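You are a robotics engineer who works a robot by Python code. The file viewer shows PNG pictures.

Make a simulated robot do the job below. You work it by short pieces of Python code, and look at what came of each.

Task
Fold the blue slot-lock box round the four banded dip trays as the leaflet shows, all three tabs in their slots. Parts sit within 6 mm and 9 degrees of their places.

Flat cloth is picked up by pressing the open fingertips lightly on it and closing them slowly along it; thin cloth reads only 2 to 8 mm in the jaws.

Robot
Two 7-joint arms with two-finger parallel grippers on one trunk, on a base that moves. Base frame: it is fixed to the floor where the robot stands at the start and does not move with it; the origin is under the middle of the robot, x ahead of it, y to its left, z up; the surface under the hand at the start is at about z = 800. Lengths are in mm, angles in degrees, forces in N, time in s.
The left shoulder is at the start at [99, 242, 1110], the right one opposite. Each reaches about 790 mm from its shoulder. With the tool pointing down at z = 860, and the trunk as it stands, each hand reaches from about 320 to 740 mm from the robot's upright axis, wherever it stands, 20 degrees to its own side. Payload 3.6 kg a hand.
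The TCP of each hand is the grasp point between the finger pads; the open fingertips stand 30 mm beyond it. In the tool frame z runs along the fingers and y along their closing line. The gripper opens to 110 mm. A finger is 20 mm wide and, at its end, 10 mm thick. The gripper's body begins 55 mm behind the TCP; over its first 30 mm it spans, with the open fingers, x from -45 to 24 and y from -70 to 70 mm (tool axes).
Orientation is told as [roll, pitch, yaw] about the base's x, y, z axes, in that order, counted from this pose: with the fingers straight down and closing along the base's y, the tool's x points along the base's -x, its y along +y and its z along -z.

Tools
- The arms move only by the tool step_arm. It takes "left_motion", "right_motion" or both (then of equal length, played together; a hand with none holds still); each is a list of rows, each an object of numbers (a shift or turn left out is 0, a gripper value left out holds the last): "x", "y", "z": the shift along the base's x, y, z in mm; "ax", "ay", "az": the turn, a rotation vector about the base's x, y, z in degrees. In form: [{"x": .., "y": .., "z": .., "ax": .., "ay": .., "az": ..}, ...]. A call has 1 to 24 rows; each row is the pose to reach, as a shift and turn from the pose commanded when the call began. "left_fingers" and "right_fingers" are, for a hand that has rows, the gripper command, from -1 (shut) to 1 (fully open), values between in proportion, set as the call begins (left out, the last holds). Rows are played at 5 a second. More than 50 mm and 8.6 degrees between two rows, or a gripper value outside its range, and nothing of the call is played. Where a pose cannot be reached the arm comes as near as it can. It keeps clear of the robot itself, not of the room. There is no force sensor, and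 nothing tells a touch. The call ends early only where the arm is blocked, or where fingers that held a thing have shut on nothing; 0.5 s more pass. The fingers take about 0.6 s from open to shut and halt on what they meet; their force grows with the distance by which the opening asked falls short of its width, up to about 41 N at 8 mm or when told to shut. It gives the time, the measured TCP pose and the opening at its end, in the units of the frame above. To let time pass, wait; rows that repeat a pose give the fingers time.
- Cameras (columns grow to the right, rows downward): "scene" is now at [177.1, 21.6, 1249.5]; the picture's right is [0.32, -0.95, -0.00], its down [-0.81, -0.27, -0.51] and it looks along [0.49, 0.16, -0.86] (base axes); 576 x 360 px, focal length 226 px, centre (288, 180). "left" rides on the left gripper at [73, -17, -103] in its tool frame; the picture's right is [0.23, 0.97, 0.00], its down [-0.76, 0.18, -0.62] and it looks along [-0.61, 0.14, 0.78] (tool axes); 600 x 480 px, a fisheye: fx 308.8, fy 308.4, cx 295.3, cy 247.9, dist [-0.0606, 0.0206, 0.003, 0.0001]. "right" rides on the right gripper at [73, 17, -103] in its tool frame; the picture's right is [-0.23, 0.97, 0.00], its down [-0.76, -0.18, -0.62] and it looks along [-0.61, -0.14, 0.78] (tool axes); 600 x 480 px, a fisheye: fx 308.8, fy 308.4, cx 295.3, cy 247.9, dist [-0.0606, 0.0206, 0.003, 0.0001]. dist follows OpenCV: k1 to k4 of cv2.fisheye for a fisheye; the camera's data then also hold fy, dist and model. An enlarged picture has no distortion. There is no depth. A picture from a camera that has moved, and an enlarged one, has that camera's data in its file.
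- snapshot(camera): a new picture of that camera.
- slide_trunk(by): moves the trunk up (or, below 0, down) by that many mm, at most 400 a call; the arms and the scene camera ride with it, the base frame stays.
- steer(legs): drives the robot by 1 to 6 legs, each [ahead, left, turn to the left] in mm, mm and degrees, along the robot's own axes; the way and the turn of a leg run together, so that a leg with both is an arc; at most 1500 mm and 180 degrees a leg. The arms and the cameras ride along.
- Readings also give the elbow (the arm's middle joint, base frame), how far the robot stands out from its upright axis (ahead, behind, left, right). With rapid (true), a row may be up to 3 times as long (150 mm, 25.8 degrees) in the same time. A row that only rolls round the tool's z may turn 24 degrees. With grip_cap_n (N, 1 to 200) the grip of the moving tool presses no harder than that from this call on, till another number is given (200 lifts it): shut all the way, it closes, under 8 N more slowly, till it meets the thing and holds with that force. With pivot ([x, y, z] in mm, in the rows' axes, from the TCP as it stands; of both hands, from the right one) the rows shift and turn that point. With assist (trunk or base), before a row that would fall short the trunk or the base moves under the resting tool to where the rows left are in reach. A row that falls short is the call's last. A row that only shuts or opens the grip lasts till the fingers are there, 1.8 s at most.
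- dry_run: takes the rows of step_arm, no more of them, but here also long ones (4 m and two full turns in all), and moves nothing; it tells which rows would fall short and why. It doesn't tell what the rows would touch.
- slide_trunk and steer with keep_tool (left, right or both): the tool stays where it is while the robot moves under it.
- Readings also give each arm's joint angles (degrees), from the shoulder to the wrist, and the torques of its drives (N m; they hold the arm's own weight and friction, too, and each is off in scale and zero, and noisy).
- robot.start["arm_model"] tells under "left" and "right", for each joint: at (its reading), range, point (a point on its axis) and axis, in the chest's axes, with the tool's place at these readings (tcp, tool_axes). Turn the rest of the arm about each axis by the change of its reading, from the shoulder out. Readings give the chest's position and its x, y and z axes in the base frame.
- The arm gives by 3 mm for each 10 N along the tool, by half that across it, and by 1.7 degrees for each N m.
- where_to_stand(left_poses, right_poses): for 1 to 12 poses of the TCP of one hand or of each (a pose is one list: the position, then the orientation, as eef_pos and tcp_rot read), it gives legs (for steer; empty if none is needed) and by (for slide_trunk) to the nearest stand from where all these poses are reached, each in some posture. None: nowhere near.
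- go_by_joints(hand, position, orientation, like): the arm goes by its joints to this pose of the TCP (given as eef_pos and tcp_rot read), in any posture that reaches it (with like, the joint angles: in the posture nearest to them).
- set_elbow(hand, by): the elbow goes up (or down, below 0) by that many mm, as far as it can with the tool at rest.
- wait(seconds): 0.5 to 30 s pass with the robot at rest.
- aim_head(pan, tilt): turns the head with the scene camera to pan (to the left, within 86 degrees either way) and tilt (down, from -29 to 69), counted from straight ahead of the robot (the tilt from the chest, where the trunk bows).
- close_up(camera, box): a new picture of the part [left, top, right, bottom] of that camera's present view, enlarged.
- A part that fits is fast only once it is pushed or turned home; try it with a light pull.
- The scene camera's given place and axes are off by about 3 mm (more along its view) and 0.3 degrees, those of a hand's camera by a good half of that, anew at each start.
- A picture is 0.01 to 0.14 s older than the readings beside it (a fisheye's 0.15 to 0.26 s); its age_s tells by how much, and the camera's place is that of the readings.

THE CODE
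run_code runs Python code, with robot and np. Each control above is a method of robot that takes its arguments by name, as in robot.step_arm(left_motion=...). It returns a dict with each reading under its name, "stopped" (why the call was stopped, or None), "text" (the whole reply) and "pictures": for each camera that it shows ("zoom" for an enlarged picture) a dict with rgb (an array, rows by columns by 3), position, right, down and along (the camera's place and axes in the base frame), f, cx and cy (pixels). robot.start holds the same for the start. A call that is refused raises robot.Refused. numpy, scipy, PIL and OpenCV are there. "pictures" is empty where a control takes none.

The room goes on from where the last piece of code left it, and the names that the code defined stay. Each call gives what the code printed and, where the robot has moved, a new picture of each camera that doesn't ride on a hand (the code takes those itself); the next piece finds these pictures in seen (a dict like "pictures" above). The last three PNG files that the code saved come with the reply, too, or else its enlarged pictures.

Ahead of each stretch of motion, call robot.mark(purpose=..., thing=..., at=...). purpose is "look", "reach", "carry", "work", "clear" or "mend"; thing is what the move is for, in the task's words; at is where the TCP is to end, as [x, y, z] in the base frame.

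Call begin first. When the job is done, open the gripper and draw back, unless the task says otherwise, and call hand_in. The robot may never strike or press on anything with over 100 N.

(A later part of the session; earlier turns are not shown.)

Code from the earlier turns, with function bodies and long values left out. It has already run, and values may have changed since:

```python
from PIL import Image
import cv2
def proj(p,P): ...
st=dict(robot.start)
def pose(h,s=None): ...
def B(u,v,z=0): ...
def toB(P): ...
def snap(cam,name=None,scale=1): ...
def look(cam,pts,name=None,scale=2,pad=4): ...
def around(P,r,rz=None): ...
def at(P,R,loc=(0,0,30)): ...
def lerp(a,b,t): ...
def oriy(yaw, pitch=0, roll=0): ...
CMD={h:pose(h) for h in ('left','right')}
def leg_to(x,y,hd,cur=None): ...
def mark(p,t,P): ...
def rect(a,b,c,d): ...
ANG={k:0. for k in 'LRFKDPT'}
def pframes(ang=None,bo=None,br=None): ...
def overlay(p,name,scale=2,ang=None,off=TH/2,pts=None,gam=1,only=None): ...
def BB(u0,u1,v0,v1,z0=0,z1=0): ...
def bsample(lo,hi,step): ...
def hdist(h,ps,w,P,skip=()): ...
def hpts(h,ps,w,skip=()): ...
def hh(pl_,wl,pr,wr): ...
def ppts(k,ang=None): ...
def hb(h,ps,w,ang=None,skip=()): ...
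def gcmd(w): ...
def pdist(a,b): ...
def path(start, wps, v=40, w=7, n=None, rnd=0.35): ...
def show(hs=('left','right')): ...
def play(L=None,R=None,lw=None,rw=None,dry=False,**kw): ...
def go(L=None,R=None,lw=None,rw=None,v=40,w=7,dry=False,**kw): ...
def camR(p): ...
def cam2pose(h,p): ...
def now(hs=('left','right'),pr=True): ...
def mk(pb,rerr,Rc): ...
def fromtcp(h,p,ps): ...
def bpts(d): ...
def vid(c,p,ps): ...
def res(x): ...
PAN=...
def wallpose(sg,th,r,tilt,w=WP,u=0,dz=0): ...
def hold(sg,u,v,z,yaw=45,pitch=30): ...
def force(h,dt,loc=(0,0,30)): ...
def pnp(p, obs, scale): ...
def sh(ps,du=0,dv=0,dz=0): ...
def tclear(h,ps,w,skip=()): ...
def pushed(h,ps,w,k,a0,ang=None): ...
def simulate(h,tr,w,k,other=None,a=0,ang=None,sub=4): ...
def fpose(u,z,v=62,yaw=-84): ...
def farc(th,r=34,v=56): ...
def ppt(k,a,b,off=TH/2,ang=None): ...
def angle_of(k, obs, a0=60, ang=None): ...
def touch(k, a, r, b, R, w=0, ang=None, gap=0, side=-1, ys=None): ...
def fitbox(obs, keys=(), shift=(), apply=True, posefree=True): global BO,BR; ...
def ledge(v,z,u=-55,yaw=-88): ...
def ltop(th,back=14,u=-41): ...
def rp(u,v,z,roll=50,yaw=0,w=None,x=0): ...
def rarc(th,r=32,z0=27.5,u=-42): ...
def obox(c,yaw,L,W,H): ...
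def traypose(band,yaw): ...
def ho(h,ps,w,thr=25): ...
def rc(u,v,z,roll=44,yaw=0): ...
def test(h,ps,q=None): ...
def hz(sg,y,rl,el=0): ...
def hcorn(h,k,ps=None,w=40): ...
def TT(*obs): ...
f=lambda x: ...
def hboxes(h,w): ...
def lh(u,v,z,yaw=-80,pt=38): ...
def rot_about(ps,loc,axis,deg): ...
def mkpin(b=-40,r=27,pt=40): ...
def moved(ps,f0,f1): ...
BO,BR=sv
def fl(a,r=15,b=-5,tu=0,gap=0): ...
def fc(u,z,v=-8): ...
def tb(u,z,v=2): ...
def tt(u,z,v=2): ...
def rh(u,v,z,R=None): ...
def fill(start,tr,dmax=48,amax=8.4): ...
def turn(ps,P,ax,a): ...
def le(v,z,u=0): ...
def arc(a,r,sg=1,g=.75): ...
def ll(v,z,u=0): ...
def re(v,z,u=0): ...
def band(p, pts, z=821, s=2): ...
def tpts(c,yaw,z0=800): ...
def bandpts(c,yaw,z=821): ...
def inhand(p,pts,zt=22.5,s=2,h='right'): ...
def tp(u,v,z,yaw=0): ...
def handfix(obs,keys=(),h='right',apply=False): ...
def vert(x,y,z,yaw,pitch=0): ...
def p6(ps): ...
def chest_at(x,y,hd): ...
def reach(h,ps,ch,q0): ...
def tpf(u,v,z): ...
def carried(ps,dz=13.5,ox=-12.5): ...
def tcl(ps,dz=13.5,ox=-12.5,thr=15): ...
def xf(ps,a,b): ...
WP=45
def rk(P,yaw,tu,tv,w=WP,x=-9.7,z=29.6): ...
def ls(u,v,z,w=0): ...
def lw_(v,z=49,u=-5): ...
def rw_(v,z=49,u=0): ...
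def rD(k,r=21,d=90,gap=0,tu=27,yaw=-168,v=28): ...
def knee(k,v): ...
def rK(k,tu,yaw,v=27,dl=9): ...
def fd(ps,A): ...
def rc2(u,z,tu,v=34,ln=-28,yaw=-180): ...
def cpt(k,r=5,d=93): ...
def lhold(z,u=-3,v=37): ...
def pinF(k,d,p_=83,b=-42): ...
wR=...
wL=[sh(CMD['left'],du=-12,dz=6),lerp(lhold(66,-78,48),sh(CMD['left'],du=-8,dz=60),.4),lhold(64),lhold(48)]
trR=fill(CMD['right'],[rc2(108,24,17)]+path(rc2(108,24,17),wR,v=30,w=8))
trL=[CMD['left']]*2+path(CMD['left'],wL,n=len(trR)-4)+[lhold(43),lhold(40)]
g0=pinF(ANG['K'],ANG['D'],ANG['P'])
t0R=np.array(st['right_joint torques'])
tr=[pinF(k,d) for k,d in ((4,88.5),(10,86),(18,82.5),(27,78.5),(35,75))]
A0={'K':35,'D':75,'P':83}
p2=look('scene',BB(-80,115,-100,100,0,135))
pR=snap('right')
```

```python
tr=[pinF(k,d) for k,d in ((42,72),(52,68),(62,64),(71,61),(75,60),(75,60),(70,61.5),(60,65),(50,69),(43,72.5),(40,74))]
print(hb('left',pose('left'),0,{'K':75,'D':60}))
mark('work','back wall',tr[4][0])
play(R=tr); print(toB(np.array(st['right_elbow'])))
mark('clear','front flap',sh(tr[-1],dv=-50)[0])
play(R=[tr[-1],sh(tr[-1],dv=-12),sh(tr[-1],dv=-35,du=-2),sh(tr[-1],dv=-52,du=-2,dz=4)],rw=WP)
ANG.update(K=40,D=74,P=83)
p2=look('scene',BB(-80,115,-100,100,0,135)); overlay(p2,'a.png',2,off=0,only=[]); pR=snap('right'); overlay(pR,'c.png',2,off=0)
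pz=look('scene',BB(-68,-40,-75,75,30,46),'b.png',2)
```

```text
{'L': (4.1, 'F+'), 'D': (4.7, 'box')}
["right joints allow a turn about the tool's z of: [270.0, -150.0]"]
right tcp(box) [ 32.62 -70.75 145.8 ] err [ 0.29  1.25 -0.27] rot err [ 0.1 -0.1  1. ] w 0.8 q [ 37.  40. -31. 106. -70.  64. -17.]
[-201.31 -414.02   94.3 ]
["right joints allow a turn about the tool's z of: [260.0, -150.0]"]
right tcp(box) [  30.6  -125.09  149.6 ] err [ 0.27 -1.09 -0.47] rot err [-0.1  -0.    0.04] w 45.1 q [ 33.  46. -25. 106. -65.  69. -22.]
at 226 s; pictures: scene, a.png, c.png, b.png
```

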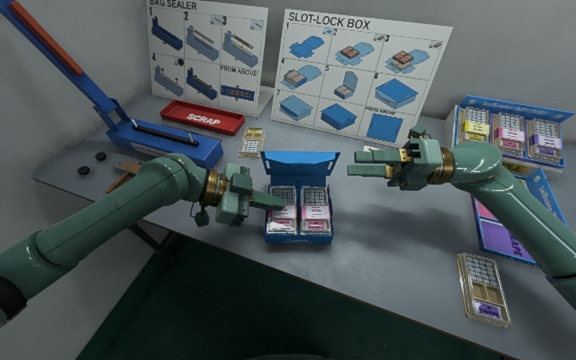

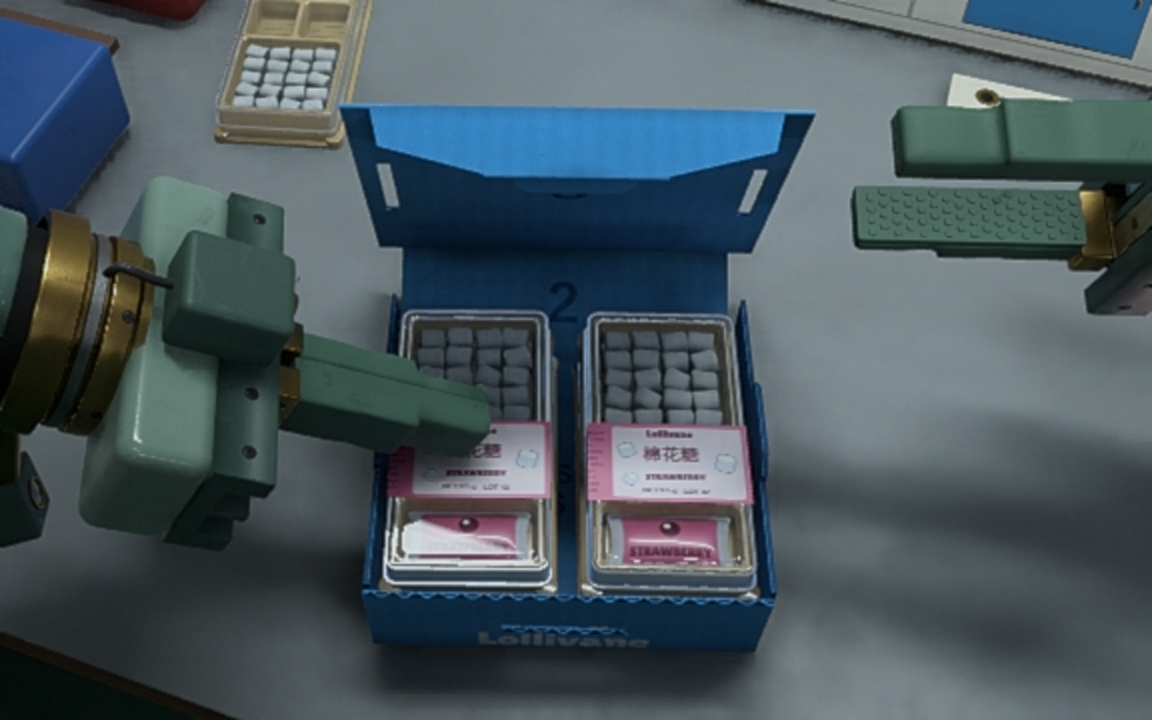

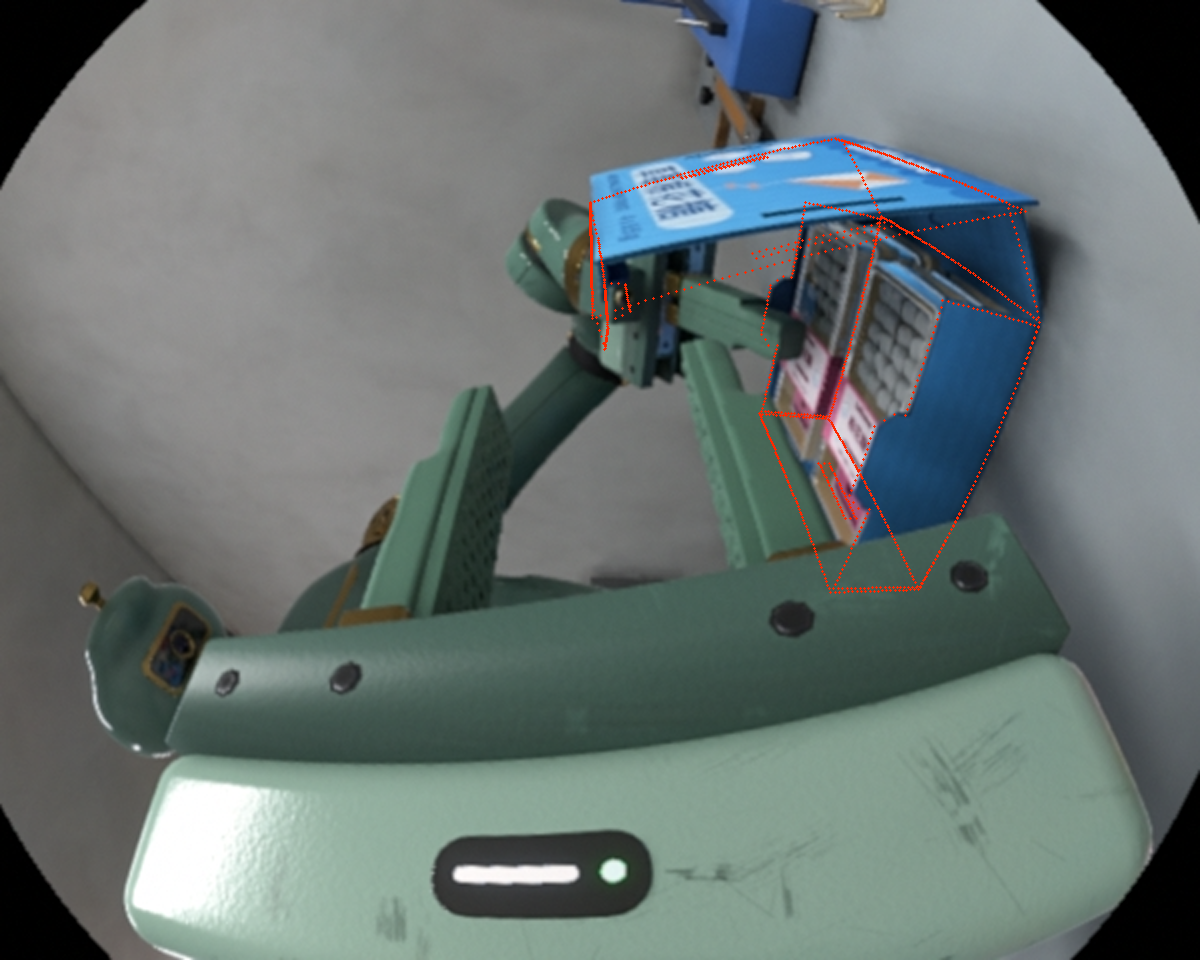

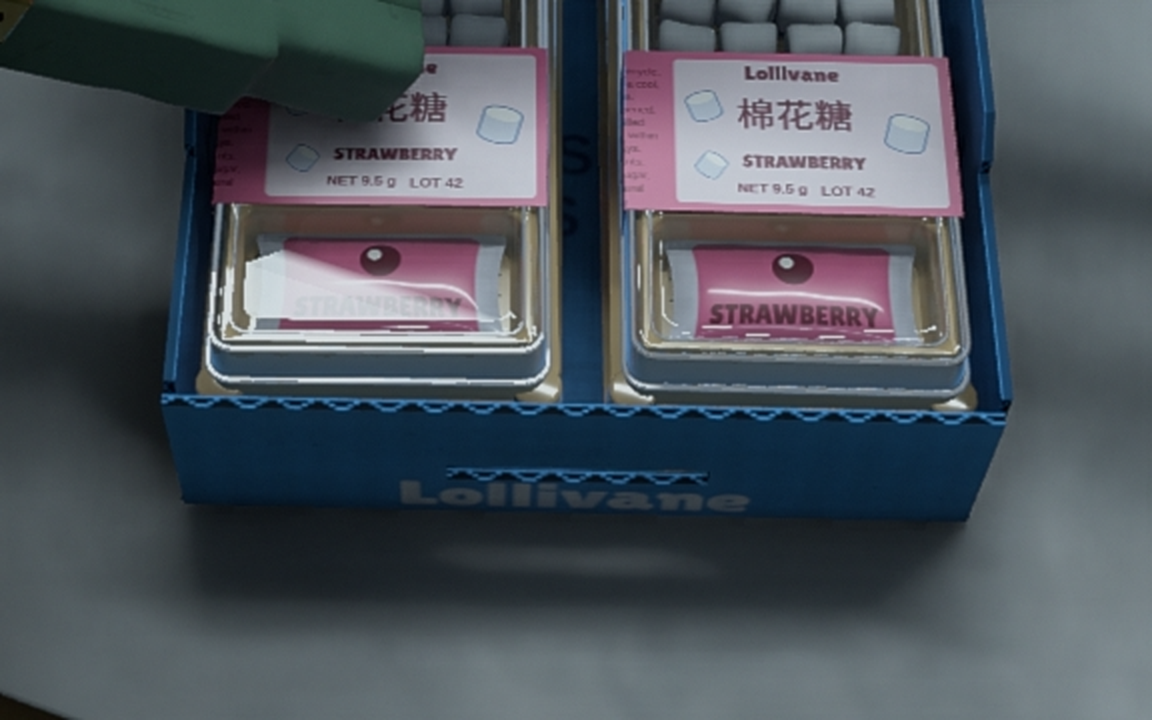

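```python
print({k:PAN[k] for k in PAN})
obs=[(p2,2,'F',(44.6,-69.15,0),(360,591)),(p2,2,'F',(44.6,69.15,0),(775,600)),(p2,2,'F',(0,-69.15,0),(371,643)),(p2,2,'F',(0,69.15,0),(756,651)),
(p2,2,'D',(131.1,79.1,0),(340,105)),(p2,2,'D',(131.1,-79.1,0),(816,113)),
(pR,2,'D',(131.1,79.1,0),(591,175)),(pR,2,'D',(131.1,-79.1,0),(598,260)),(pR,2,'R',(44.2,61.8,0),(944,301)),
(p2,2,'K',(45.9,69.15,0),(381,246)),(p2,2,'K',(45.9,-69.15,0),(753,253)),(pR,2,'K',(45.9,69.15,0),(838,136)),(pR,2,'K',(45.9,-69.15,0),(1040,204))]
fitbox(obs,('K','D'),('right',),apply=False)
obs2=obs[:9]+[(p2,2,'D',(0,79.1,0),(381,246)),(p2,2,'D',(0,-79.1,0),(753,253)),(pR,2,'D',(0,79.1,0),(838,136)),(pR,2,'D',(0,-79.1,0),(1040,204))]
fitbox(obs2,('K','D'),('right',),apply=False)
fitbox(obs[:9],('K','D'),('right',),apply=False)
```

```text
{'base': (None, 0, 0, [[(-63.4, -69.15), (63.4, -69.15), (63.4, 69.15), (-63.4, 69.15)]]), 'L': ('base', 90, 69.15, [[(0, 61.8), (44.2, 61.8), (44.2, 20), (49, 20), (54.7, 14.4), (54.7, -14.4), (49, -20), (44.2, -20), (44.2, -61.8), (0, -61.8)]]), 'R': ('base', -90, 69.15, [[(0, 61.8), (44.2, 61.8), (44.2, 20), (49, 20), (54.7, 14.4), (54.7, -14.4), (49, -20), (44.2, -20), (44.2, -61.8), (0, -61.8)]]), 'F': ('base', 180, 63.4, [[(0, -69.15), (44.6, -69.15), (44.6, 69.15), (0, 69.15)], [(16, -22.4), (22.1, -22.4), (22.1, 22.4), (16, 22.4)]]), 'K': ('base', 0, 63.4, [[(0, -69.15), (45.9, -69.15), (45.9, 69.15), (0, 69.15)]]), 'D': ('K', 0, 45.9, [[(0, -79.1), (131.1, -79.1), (131.1, 79.1), (0, 79.1)], [(41.8, 66.8), (85, 66.8), (85, 71.5), (41.8, 71.5)], [(41.8, -71.5), (85, -71.5), (85, -66.8), (41.8, -66.8)]]), 'P': ('D', 0, 131.1, [[(0, 68.3), (16, 65), (25.5, 28), (25.5, -28), (16, -65), (0, -68.3)]]), 'T': ('P', 0, 25.5, [[(0, 20), (3, 20), (8.5, 16), (8.5, -16), (3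, -20), (0, -20)]])}
shift [-0.76  0.77  0.  ] yaw 22.46 {'K': 36.5, 'D': 71.8} cam [[-2.09  4.16  0.67]] res mm [0.69 0.98 0.79 0.68 0.63 0.83 1.18 2.26 2.29 9.32 9.49 6.46 6.34]
shift [-0.34  0.76  0.  ] yaw 22.53 {'K': 33.7, 'D': 74.7} cam [[-0.29  1.   -0.12]] res mm [0.68 0.56 1.03 0.46 0.22 0.27 0.28 1.   0.69 0.46 0.29 2.45 1.2 ]
shift [-0.46  0.84  0.  ] yaw 22.53 {'K': 32.9, 'D': 75.3} cam [[-0.16  1.29  0.05]] res mm [0.61 0.69 0.9  0.54 0.21 0.18 0.58 0.38 0.33]
at 226 s; pictures: none, as the robot has not moved
```

```python
fitbox(obs2,('K','D'),('right',))
yb=np.degrees(np.arctan2(BR[1,0],BR[0,0])); ANG['L']=91.2
ps_=snap('scene'); overlay(ps_,'a.png',2)
pr_=snap('right'); overlay(pr_,'b.png',2)
pl_=snap('left'); overlay(pl_,'c.png',2)
show()
print(hboxes('right',WP))
```

```text
shift [-0.34  0.76  0.  ] yaw 22.53 {'K': 33.7, 'D': 74.7} cam [[-0.29  1.   -0.12]] res mm [0.68 0.56 1.03 0.46 0.22 0.27 0.28 1.   0.69 0.46 0.29 2.45 1.2 ]
left tcp(box) [-4.05 56.87 67.  ] err [1.48 0.3  3.44] rot err [-0.59 -0.11  0.6 ] w 0.1 q [ 47.  40. -51. 117. 100. -60. -20.]
right tcp(box) [  30.06 -126.06  149.6 ] err [ 0.27 -1.09 -0.47] rot err [-0.1   0.    0.04] w 45.1 q [ 33.  46. -25. 106. -65.  69. -22.]
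{'f+': ([-10, 22.5, 8], [10, 32.5, 30]), 'f-': ([-10, -32.5, 8], [10, -22.5, 30]), 'F+': ([-10, 22.5, -55], [10, 36.5, 8]), 'F-': ([-10, -36.5, -55], [10, -22.5, 8]), 'body': ([-23, -57, -85], [23, 57, -55]), 'up': ([-24, -58, -102], [24, 58, -75]), 'box': ([-45, -17, -96], [-22, 17, -58]), 'wrist': ([-37, -37, -150], [37, 37, -100]), 'w2': ([-45, -45, -240], [45, 45, -150]), 'cam': ([59, -1, -138], [104, 39, -92])}
at 226 s; pictures: a.png, b.png, c.png
```

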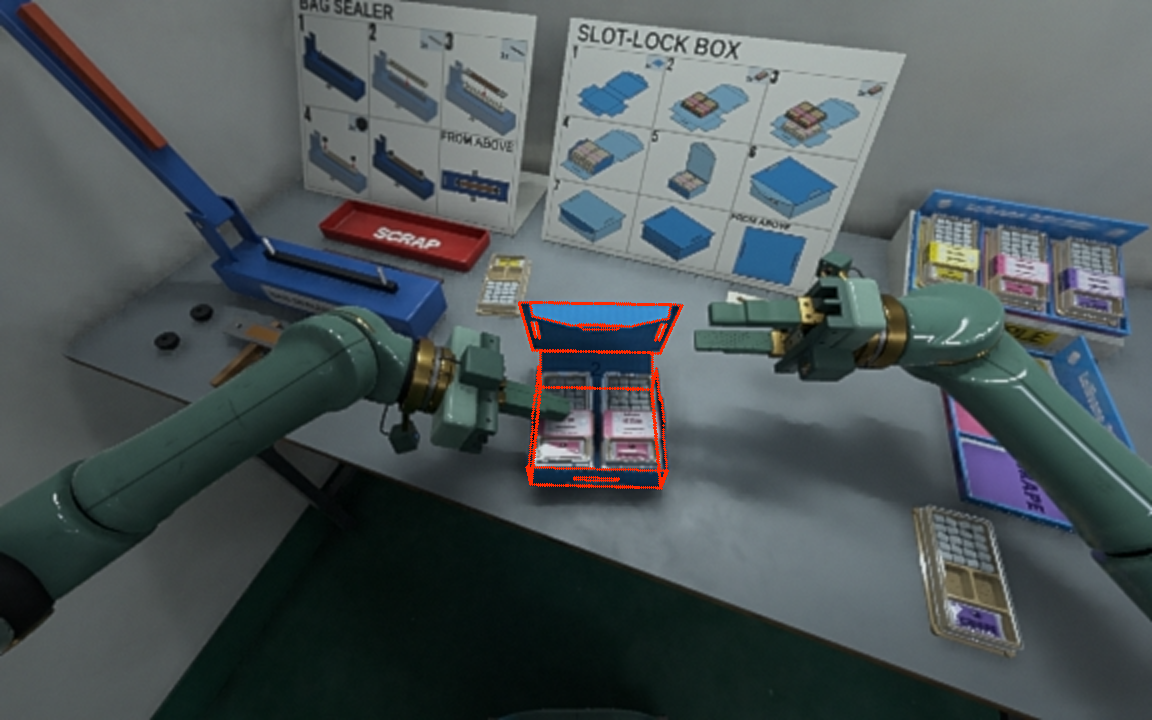

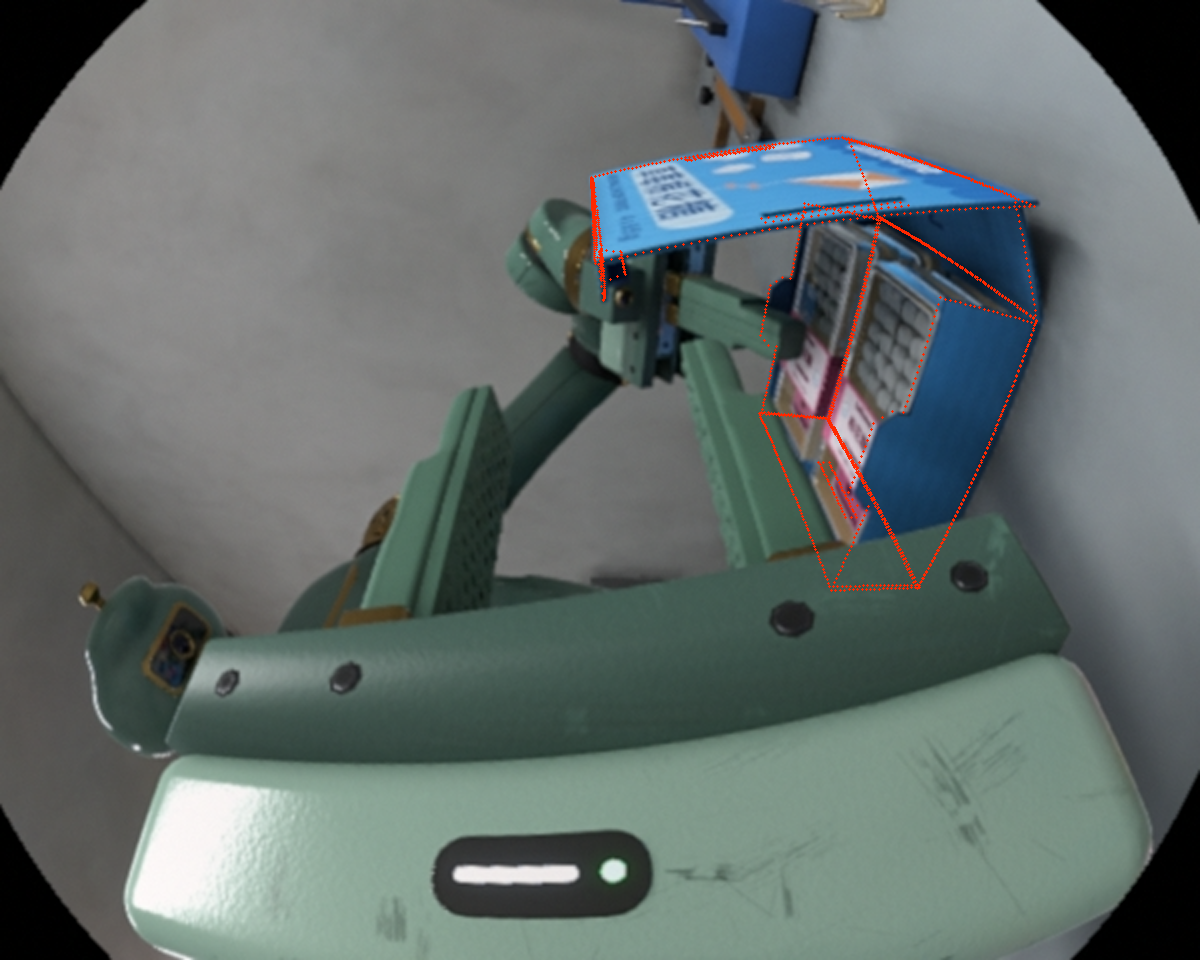

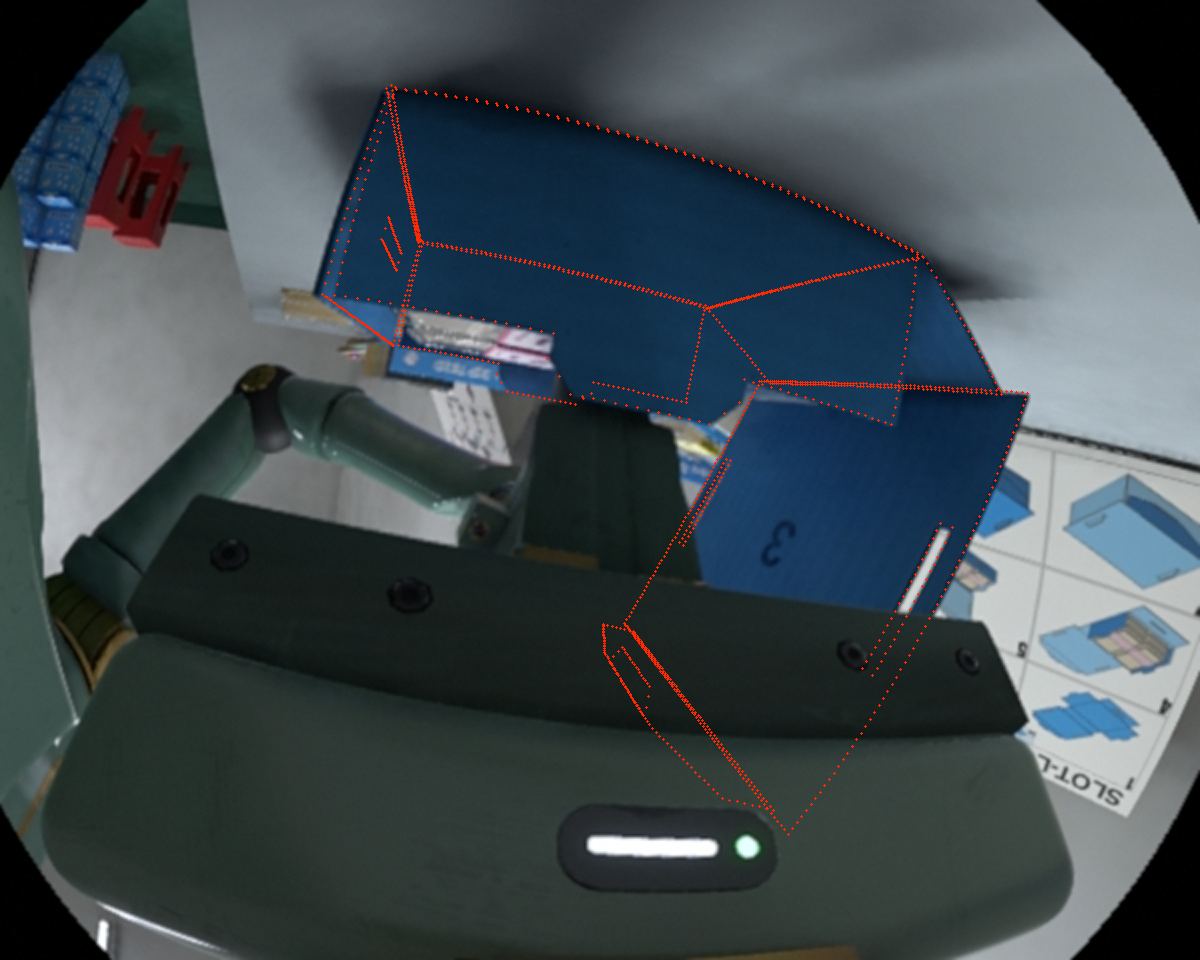

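```python
RS=oriy(-78,50); stp=ls(-65,54,18.5)
print('stop',toB(stp[0]),hb('left',stp,0),ho('left',stp,0),tclear('left',stp,0) if 'tclear' in globals() else '')
for k in (34,45,55,70,80,90):
    for tu in (12,6,0):
        print(k,tu,[ (yaw,fd(rK(k,tu,yaw),{'K':k,'D':75})) for yaw in (-172,-160,-148,-135)])
```

```text
stop [-80.11  80.34  30.1 ] {'base': (4.3, 'f+'), 'L': (3.2, 'F+'), 'F': (0.5, 'f+')} {'B': (9.1, 'f+'), 'C': (7.7, 'f+')} 3.2
34 12 [(-172, [0.2, 4.3, 3.5]), (-160, [0.2, -3.0, 1.1]), (-148, [0.2, -5.5, -3.5]), (-135, [0.2, -7.8, -6.5])]
34 6 [(-172, [0.2, 2.4, -3.1]), (-160, [0.2, -5.7, -6.0]), (-148, [0.2, -7.3, -9.6]), (-135, [0.2, -7.5, -12.4])]
34 0 [(-172, [0.2, 0.4, -9.4]), (-160, [0.2, -5.5, -12.2]), (-148, [0.2, -7.7, -12.2]), (-135, [0.2, -7.5, -15.6])]
45 12 [(-172, [0.2, 7.7, 17.4]), (-160, [0.2, -0.1, 15.1]), (-148, [0.2, -5.0, 11.7]), (-135, [0.2, -5.8, 5.5])]
45 6 [(-172, [0.2, 5.8, 9.8]), (-160, [0.2, -1.9, 7.8]), (-148, [0.2, -5.0, 2.5]), (-135, [0.2, -7.5, -1.9])]
45 0 [(-172, [0.2, 4.0, 2.0]), (-160, [0.2, -3.5, -0.3]), (-148, [0.2, -5.5, -4.3]), (-135, [0.2, -7.7, -7.3])]
55 12 [(-172, [0.2, 10.6, 27.9]), (-160, [0.2, 3.8, 26.6]), (-148, [0.2, -1.8, 24.6]), (-135, [0.2, -5.7, 20.1])]
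55 6 [(-172, [0.2, 8.8, 22.2]), (-160, [0.2, 1.5, 19.6]), (-148, [0.2, -4.2, 17.6]), (-135, [0.2, -5.7, 11.3])]
55 0 [(-172, [0.2, 7.0, 14.7]), (-160, [0.2, -0.8, 12.6]), (-148, [0.2, -5.2, 8.4]), (-135, [0.2, -6.0, 2.5])]
70 12 [(-172, [0.2, 14.2, 35.0]), (-160, [0.2, 9.3, 37.5]), (-148, [0.2, 4.0, 39.4]), (-135, [0.2, -1.6, 37.2])]
70 6 [(-172, [0.2, 12.8, 32.4]), (-160, [0.2, 7.2, 35.5]), (-148, [0.2, 1.1, 33.6]), (-135, [0.2, -4.5, 32.0])]
70 0 [(-172, [0.2, 11.2, 29.4]), (-160, [0.2, 4.8, 29.8]), (-148, [0.2, -1.1, 27.6]), (-135, [0.2, -5.3, 24.1])]
80 12 [(-172, [-0.1, 16.1, 38.5]), (-160, [-0.1, 12.7, 39.6]), (-148, [-0.1, 8.6, 41.8]), (-135, [-0.1, 3.2, 44.6])]
80 6 [(-172, [0.2, 14.8, 36.5]), (-160, [0.2, 10.7, 38.5]), (-148, [0.2, 5.8, 41.4]), (-135, [0.2, -0.1, 40.2])]
80 0 [(-172, [0.2, 13.6, 34.0]), (-160, [0.2, 8.4, 36.8]), (-148, [0.2, 2.9, 37.4]), (-135, [0.2, -2.6, 35.4])]
90 12 [(-172, [-1.1, 17.4, 40.6]), (-160, [-0.8, 15.6, 40.5]), (-148, [-0.8, 12.8, 41.8]), (-135, [-0.8, 8.8, 45.4])]
90 6 [(-172, [-0.6, 16.6, 39.4]), (-160, [-0.6, 13.8, 40.0]), (-148, [-0.6, 10.2, 41.6]), (-135, [-0.6, 5.3, 45.2])]
90 0 [(-172, [0.2, 15.4, 37.6]), (-160, [0.2, 11.8, 39.1]), (-148, [0.2, 7.4, 41.5]), (-135, [0.2, 2.0, 43.0])]
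at 226 s; pictures: none, as the robot has not moved
```

```python
pc=look('scene',[B(-70,75,45),B(-70,-75,45),B(0,75,55),B(0,-75,55)],None,2)
print(pc['rgb'].shape, toB(np.array(pc['position'])))
def crop(p,P,half=45,sc=10,gam=.7,pts=None):
    q=proj(p,np.array([P]))[0]; x0,y0=int(q[0]-half),int(q[1]-half); x0=max(0,x0); y0=max(0,y0)
    im=(255*(p['rgb'][y0:y0+2*half,x0:x0+2*half]/255.)**gam).astype(np.uint8)
    im=cv2.resize(im,None,fx=sc,fy=sc,interpolation=cv2.INTER_CUBIC)
    if pts is not None:
        for a in (proj(p,np.array(pts))-[x0,y0])*sc-.5: cv2.circle(im,(int(round(a[0])),int(round(a[1]))),2,(255,40,0),-1)
    out=np.zeros((2*half*sc,2*half*sc,3),np.uint8); out[:im.shape[0],:im.shape[1]]=im
    return out
A9={'L':90,'R':90}
ptsL=[ppt('L',44.2,b,o,A9) for b in (61.8,55,48,41) for o in (-.75,.75)]+[ppt('F',44.6,-69.15,o) for o in (-.75,.75)]
ptsR=[ppt('R',44.2,-b,o,A9) for b in (61.8,55,48,41) for o in (-.75,.75)]+[ppt('F',44.6,69.15,o) for o in (-.75,.75)]
Image.fromarray(np.hstack([crop(pc,B(-55,69,45),40,8,pts=ptsL),crop(pc,B(-55,-69,45),40,8,pts=ptsR)])).save('a.png')
```

```text
(360, 576, 3) [-255.41   13.05  461.12]
at 226 s; pictures: a.png
```

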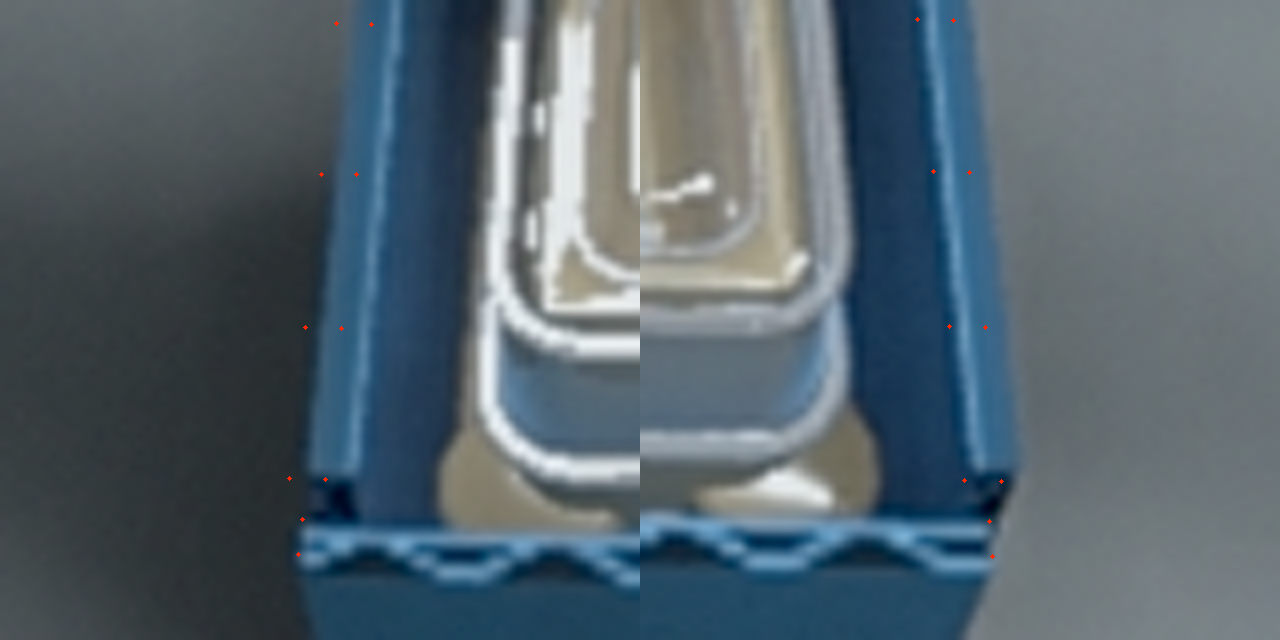

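```python
ANG['L']=91.45; ANG['R']=89.45
def ln(v,z=50,u=-3): return at(B(u,v,z),RS,(9.7,0,29.6))
tabL=np.array([ppt('L',54.7,b,.75) for b in np.linspace(-14.4,14.4,150)])
for v in (54,56,57,58,59,60,61): print(v,hdist('left',ln(v),0,tabL),hb('left',ln(v),0),ho('left',ln(v),0))
print(toB(tabL[0]))
tr=path(CMD['left'],[lhold(49,-3,38),ln(57.5)],v=12,w=4)
print(len(tr)); 
for q in tr: print(toB(q[0]),hdist('left',q,0,tabL),ho('left',q,0,8))
play(L=tr,dry=True)
```

```text
54 (2.7, 'f+') {'L': (3.2, 'f+')} {'C': (6.0, 'f+')}
56 (1.4, 'f+') {'L': (1.9, 'f+')} {'C': (6.0, 'f-')}
57 (0.8, 'f+') {'L': (1.2, 'f+')} {'C': (6.0, 'f-')}
58 (0.1, 'f+') {'L': (0.6, 'f+')} {'C': (6.0, 'f+')}
59 (-0.5, 'f+') {'L': (-0.0, 'f+')} {'C': (6.0, 'f+')}
60 (-1.0, 'f+') {'L': (-0.6, 'f+')} {'C': (6.0, 'f-')}
61 (-1.6, 'f+') {'L': (-0.9, 'f+')} {'C': (6.0, 'f-')}
[14.4  67.02 55.41]
6
[-5.31 57.4  67.97] (5.0, 'F+') {'C': (0.8, 'f+')}
[-5.31 60.94 73.24] (7.4, 'F+') {'C': (5.2, 'f+')}
[-5.68 65.16 74.31] (5.6, 'f+') {'C': (5.4, 'f+')}
[-6.05 69.37 75.38] (3.2, 'f+') {'C': (5.7, 'f-')}
[-6.3  72.18 76.1 ] (1.4, 'f+') {'C': (5.9, 'f-')}
[-6.42 73.58 76.46] (0.4, 'f+') {'C': (6.0, 'f+')}
6 rows; every row is in reach
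at 226 s; pictures: scene
```

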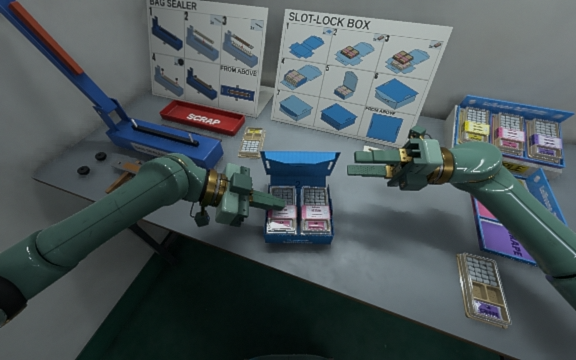

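```python
tr=path(CMD['left'],[lhold(50,-2,37),ln(57.5)],v=12,w=4)
mark('work','left side wall tab (set it upright under its slot)',tr[-1][0])
play(L=tr)
def wallpic(name='a.png'):
    global pc
    pc=look('scene',[B(-70,75,45),B(-70,-75,45),B(0,75,55),B(0,-75,55)],None,2)
    Image.fromarray(np.hstack([crop(pc,B(-55,69,45),40,8,pts=ptsL),crop(pc,B(-55,-69,45),40,8,pts=ptsR)])).save(name)
wallpic()
pl_=look('left',around(B(-3,68,55),35),'b.png',2)
```

```text
["left joints allow a turn about the tool's z of: [170.0, -170.0]"]
left tcp(box) [-6.79 75.33 75.7 ] err [-0.37  1.75 -0.76] rot err [-0.04 -0.27  0.07] w 0.1 q [ 53.  43. -54. 123.  92. -67.   0.]
at 228 s; pictures: scene, a.png, b.png
```

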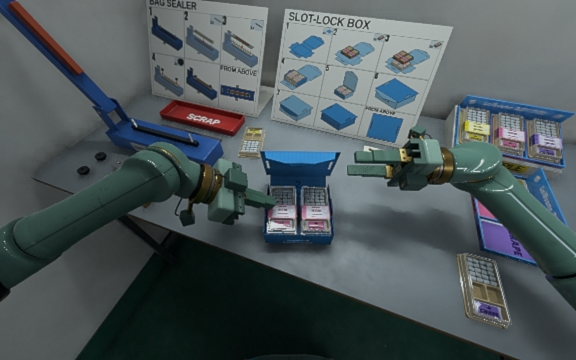

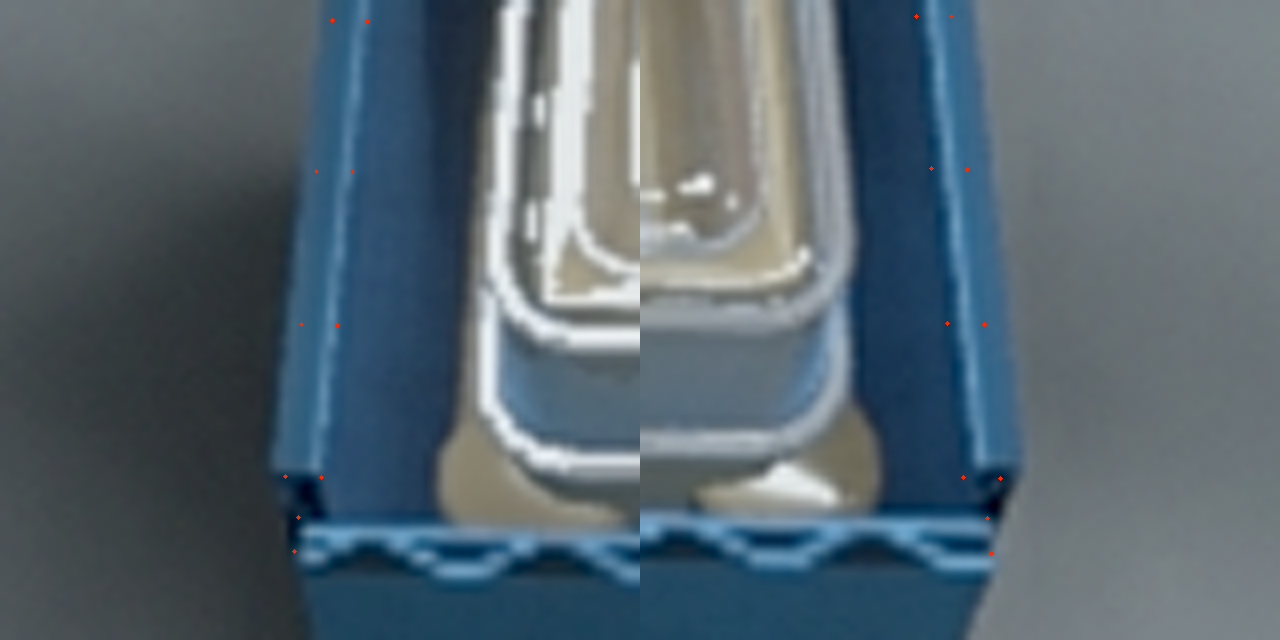

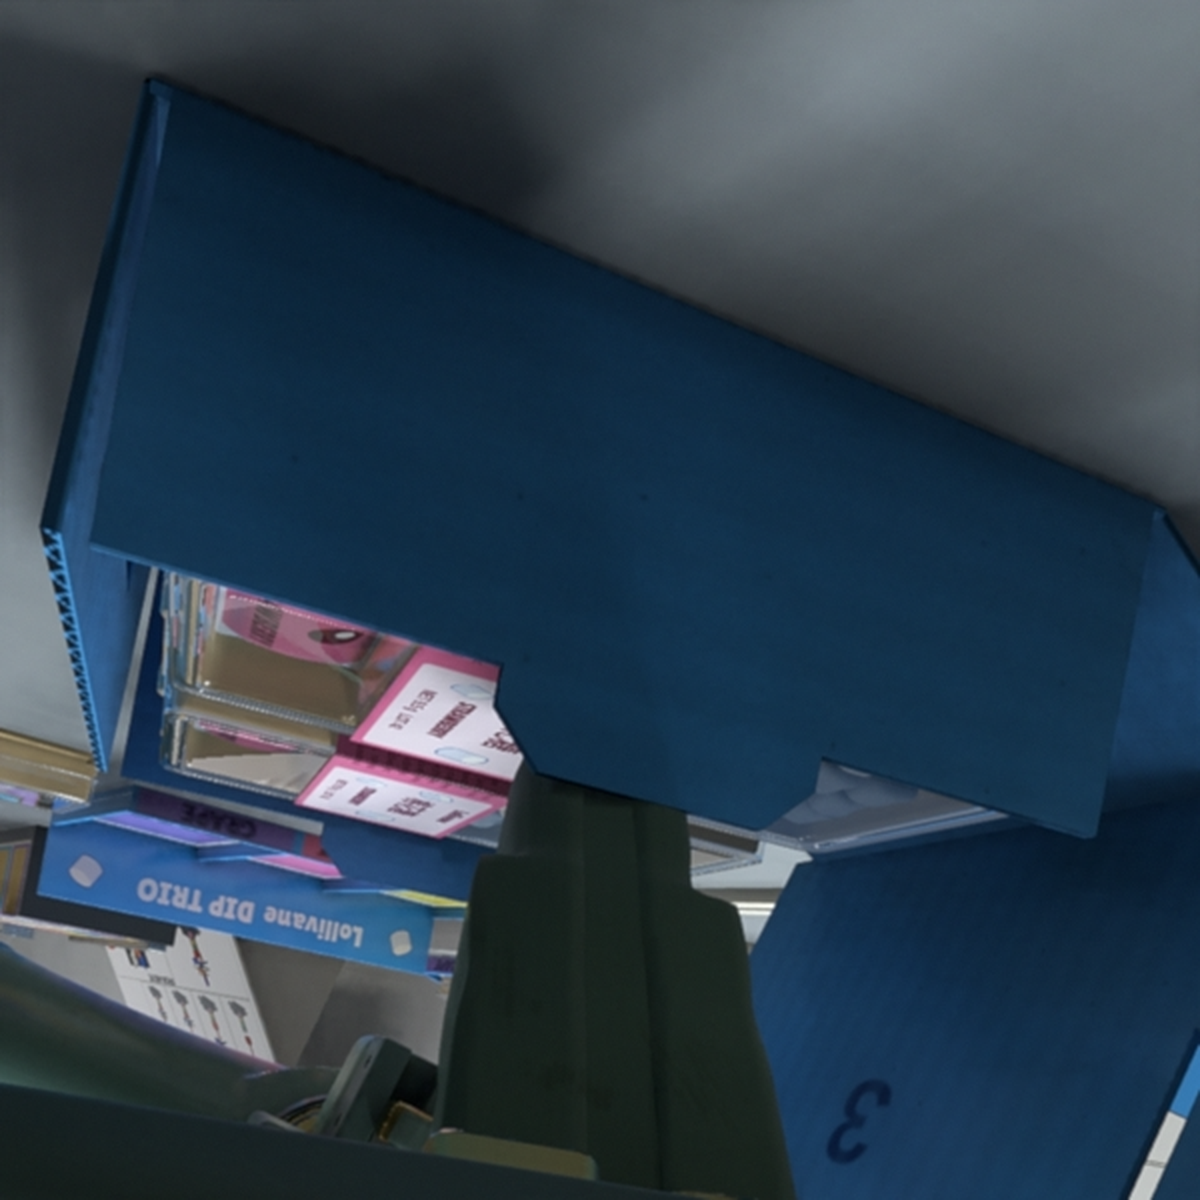

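```python
ANG['L']=89.6
k0=ANG['K']
g0=rK(k0,13,-172)
pre=sh(g0,6,0,0)
print('g0',toB(g0[0]),fd(g0,{}),fd(pre,{}),ho('right',pre,WP,40),tclear('right',pre,WP))
w1=(B(70,-112,165),lerp(CMD['right'],g0,.5)[1]); w2=(B(100,-50,125),lerp(CMD['right'],g0,.9)[1])
TR=path(CMD['right'],[w1,w2,pre],v=30,w=6)
TL=path(CMD['left'],[ln(53,68,-8),ls(-82,54,82),ls(-78,54,22),ls(-67,54,18.5)],v=25,w=6)
print(len(TR),len(TL))
n=max(len(TR),len(TL))
TR=path(CMD['right'],[w1,w2,pre],v=30,w=6,n=n); TL=path(CMD['left'],[ln(53,68,-8),ls(-82,54,82),ls(-78,54,22),ls(-67,54,18.5)],v=25,w=6,n=n)
for a,b in zip(TL,TR):
    print('R',toB(b[0]).round(),hb('right',b,WP),ho('right',b,WP,35),'| L',toB(a[0]).round(),hb('left',a,0),ho('left',a,0,8))
test('right',TR[1::2]+[TR[-1]]); test('left',TL[1::3]+[TL[-1]])
```

```text
g0 [116.13  34.35  54.66] [0.2, 4.5, 3.8] [6.2, 10.1, 9.6] {} 10.3
15 9
R [  34. -124.  151.] {} {} | L [-8. 72. 82.] {'L': (7.4, 'f+')} {}
R [  41. -121.  154.] {} {} | L [-13.  70.  93.] {} {}
R [  48. -119.  157.] {} {} | L [-25.  71.  94.] {} {}
R [  56. -117.  160.] {} {} | L [-37.  72.  94.] {} {}
R [  63. -113.  162.] {'D': (14.9, 'f+')} {} | L [-49.  74.  94.] {} {}
R [  71. -107.  160.] {'D': (11.6, 'f+'), 'P': (14.8, 'f-')} {} | L [-61.  76.  94.] {} {}
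R [ 78. -96. 154.] {'D': (4.6, 'f+'), 'P': (6.7, 'f-')} {} | L [-73.  77.  94.] {} {}
R [ 85. -82. 146.] {'D': (-1.3, 'f+'), 'P': (9.1, 'f-')} {} | L [-85.  79.  92.] {} {}
R [ 92. -67. 136.] {'D': (0.5, 'f+')} {} | L [-94.  80.  84.] {} {}
R [ 99. -48. 122.] {'D': (2.4, 'f+')} {} | L [-96.  80.  72.] {} {}
R [106. -27. 106.] {'D': (2.8, 'f+'), 'P': (11.3, 'box')} {} | L [-95.  80.  60.] {'F': (14.7, 'f+')} {}
R [111.  -7.  89.] {'D': (2.4, 'f+')} {} | L [-94.  80.  48.] {'F': (13.9, 'f+')} {}
R [117.  14.  72.] {'K': (3.8, 'f+'), 'D': (1.9, 'f+')} {} | L [-93.  80.  35.] {'L': (14.8, 'F+'), 'F': (12.3, 'F+')} {}
R [120.  28.  60.] {'K': (3.9, 'f+'), 'D': (3.9, 'f+')} {} | L [-86.  80.  31.] {'base': (10.1, 'f+'), 'L': (8.1, 'F+'), 'F': (5.9, 'F+')} {}
R [122.  34.  55.] {'K': (6.9, 'f+'), 'D': (6.9, 'f+')} {} | L [-82.  80.  30.] {'base': (6.0, 'f+'), 'L': (4.3, 'F+'), 'F': (2.4, 'F+')} {}
right [ 41.  48. -30. 106. -71.  70. -13.] 0.0 0.0 [-207. -449.  129.]
right [ 51.  49. -37. 104. -79.  74.  -2.] 0.0 0.0 [-178. -449.  154.]
right [ 62.  47. -44. 101. -88.  80.   7.] 0.0 0.0 [-146. -438.  177.]
right [ 71.  41. -53.  96. -97.  86.  13.] 0.0 0.0 [-112. -412.  194.]
right [  78.   33.  -61.   88. -104.   91.   17.] 0.0 0.0 [ -78. -371.  208.]
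right [  79.   24.  -66.   79. -108.   90.   18.] 0.0 0.0 [ -60. -326.  205.]
right [  80.   17.  -69.   70. -109.   89.   17.] 0.0 0.0 [ -51. -286.  201.]
right [  80.   15.  -70.   68. -109.   89.   16.] 0.0 0.0 [ -49. -277.  201.]
left [ 55.  43. -54. 125.  93. -69.   4.] 0.0 0.0 [-184.  454.  142.]
left [ 52.  47. -54. 133.  89. -68.   9.] 0.0 0.0 [-202.  468.  143.]
left [ 48.  50. -54. 140.  84. -67.  13.] 0.0 0.0 [-222.  481.  143.]
left [ 42.  51. -55. 139.  78. -63.   8.] 0.0 0.0 [-242.  482.  130.]
left [ 40.  50. -56. 134.  77. -60.   2.] 0.0 0.0 [-249.  478.  121.]
left [ 40.  49. -56. 133.  77. -60.   1.] 0.0 0.0 [-247.  477.  121.]
at 228 s; pictures: none, as the robot has not moved
```

```python
print([j['range'] for j in robot.start['arm_model']['right']['joints']] if 'joints' in robot.start['arm_model']['right'] else robot.start['arm_model']['right'].keys())
g0=rK(k0,14,-172); pre=sh(g0,5,0,0)
w1=(B(92,-112,162),lerp(CMD['right'],g0,.5)[1]); w2=(B(120,-45,118),lerp(CMD['right'],g0,.9)[1]); w3=sh(g0,15,-12,15)
n=16
TR=path(CMD['right'],[w1,w2,w3,pre],v=30,w=6,n=n); TL=path(CMD['left'],[ln(53,66,-8),ls(-80,54,78),ls(-77,54,22),ls(-67,54,18.5)],v=25,w=6,n=n)
for a,b in zip(TL,TR):
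    print('R',toB(b[0]).round(),hb('right',b,WP),ho('right',b,WP,45),'| L',toB(a[0]).round(),hb('left',a,0),ho('left',a,0,8))
play(L=TL,R=TR,dry=True)
```

```text
dict_keys(['at', 'range', 'point', 'axis', 'slides', 'tcp', 'tool_axes'])
R [  35. -124.  151.] {} {} | L [-8. 72. 81.] {'L': (6.9, 'f+')} {}
R [  46. -122.  153.] {} {} | L [-12.  70.  91.] {} {}
R [  56. -119.  155.] {} {} | L [-23.  71.  92.] {} {}
R [  67. -117.  157.] {} {} | L [-34.  72.  92.] {} {}
R [  77. -115.  159.] {} {} | L [-45.  74.  91.] {} {}
R [  87. -110.  158.] {} {} | L [-55.  75.  91.] {} {}
R [  95. -101.  154.] {} {} | L [-66.  76.  91.] {} {}
R [102. -89. 147.] {} {} | L [-77.  78.  90.] {} {}
R [108. -75. 137.] {} {} | L [-87.  79.  87.] {} {}
R [114. -60. 128.] {} {} | L [-93.  80.  78.] {} {}
R [120. -42. 115.] {} {} | L [-94.  80.  67.] {} {}
R [124. -22. 101.] {} {} | L [-93.  80.  57.] {'F': (12.9, 'f+')} {}
R [128.  -1.  86.] {} {} | L [-93.  80.  46.] {'F': (12.4, 'F+')} {}
R [131.  19.  72.] {'K': (14.1, 'f+'), 'D': (14.1, 'f+')} {} | L [-92.  80.  35.] {'L': (13.7, 'F+'), 'F': (11.2, 'F+')} {}
R [126.  30.  60.] {'K': (8.2, 'f+'), 'D': (8.2, 'f+')} {} | L [-86.  80.  31.] {'base': (9.6, 'f+'), 'L': (7.6, 'F+'), 'F': (5.4, 'F+')} {}
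R [122.  34.  54.] {'K': (5.9, 'f+'), 'D': (5.9, 'f+')} {'B': (44.9, 'f+'), 'C': (44.5, 'f+')} | L [-82.  80.  30.] {'base': (6.0, 'f+'), 'L': (4.3, 'F+'), 'F': (2.4, 'F+')} {}
16 rows; every row is in reach
at 228 s; pictures: scene
```

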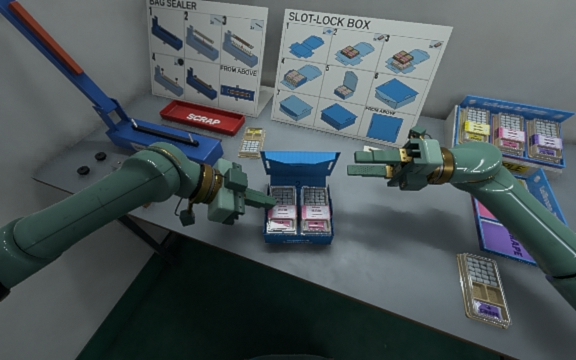

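```python
mark('reach','back wall of the box (left hand steadies the front)',pre[0])
play(L=TL,R=TR)
tq0={h:np.array(st[h+'_joint torques']) if h+'_joint torques' in st else None for h in ('left','right')}
print([k for k in st if 'torq' in k])
wallpic('a.png')
pr_=snap('right'); overlay(pr_,'b.png',2,gam=.8)
pl_=snap('left'); overlay(pl_,'c.png',2,gam=.7)
```

```text
["left joints allow a turn about the tool's z of: [180.0, -170.0]", "right joints allow a turn about the tool's z of: [160.0, -190.0]"]
left tcp(box) [-80.46  81.2   29.1 ] err [ 1.65  0.86 -1.  ] rot err [-0.04 -0.27  0.07] w 0.1 q [ 39.  50. -56. 134.  77. -60.   1.]
right tcp(box) [122.87  35.29  54.8 ] err [1.25 0.94 0.38] rot err [0.14 0.09 0.11] w 45.1 q [  80.   15.  -71.   67. -108.   89.   16.]
['left_joint torques', 'right_joint torques']
at 231 s; pictures: scene, a.png, b.png, c.png
```

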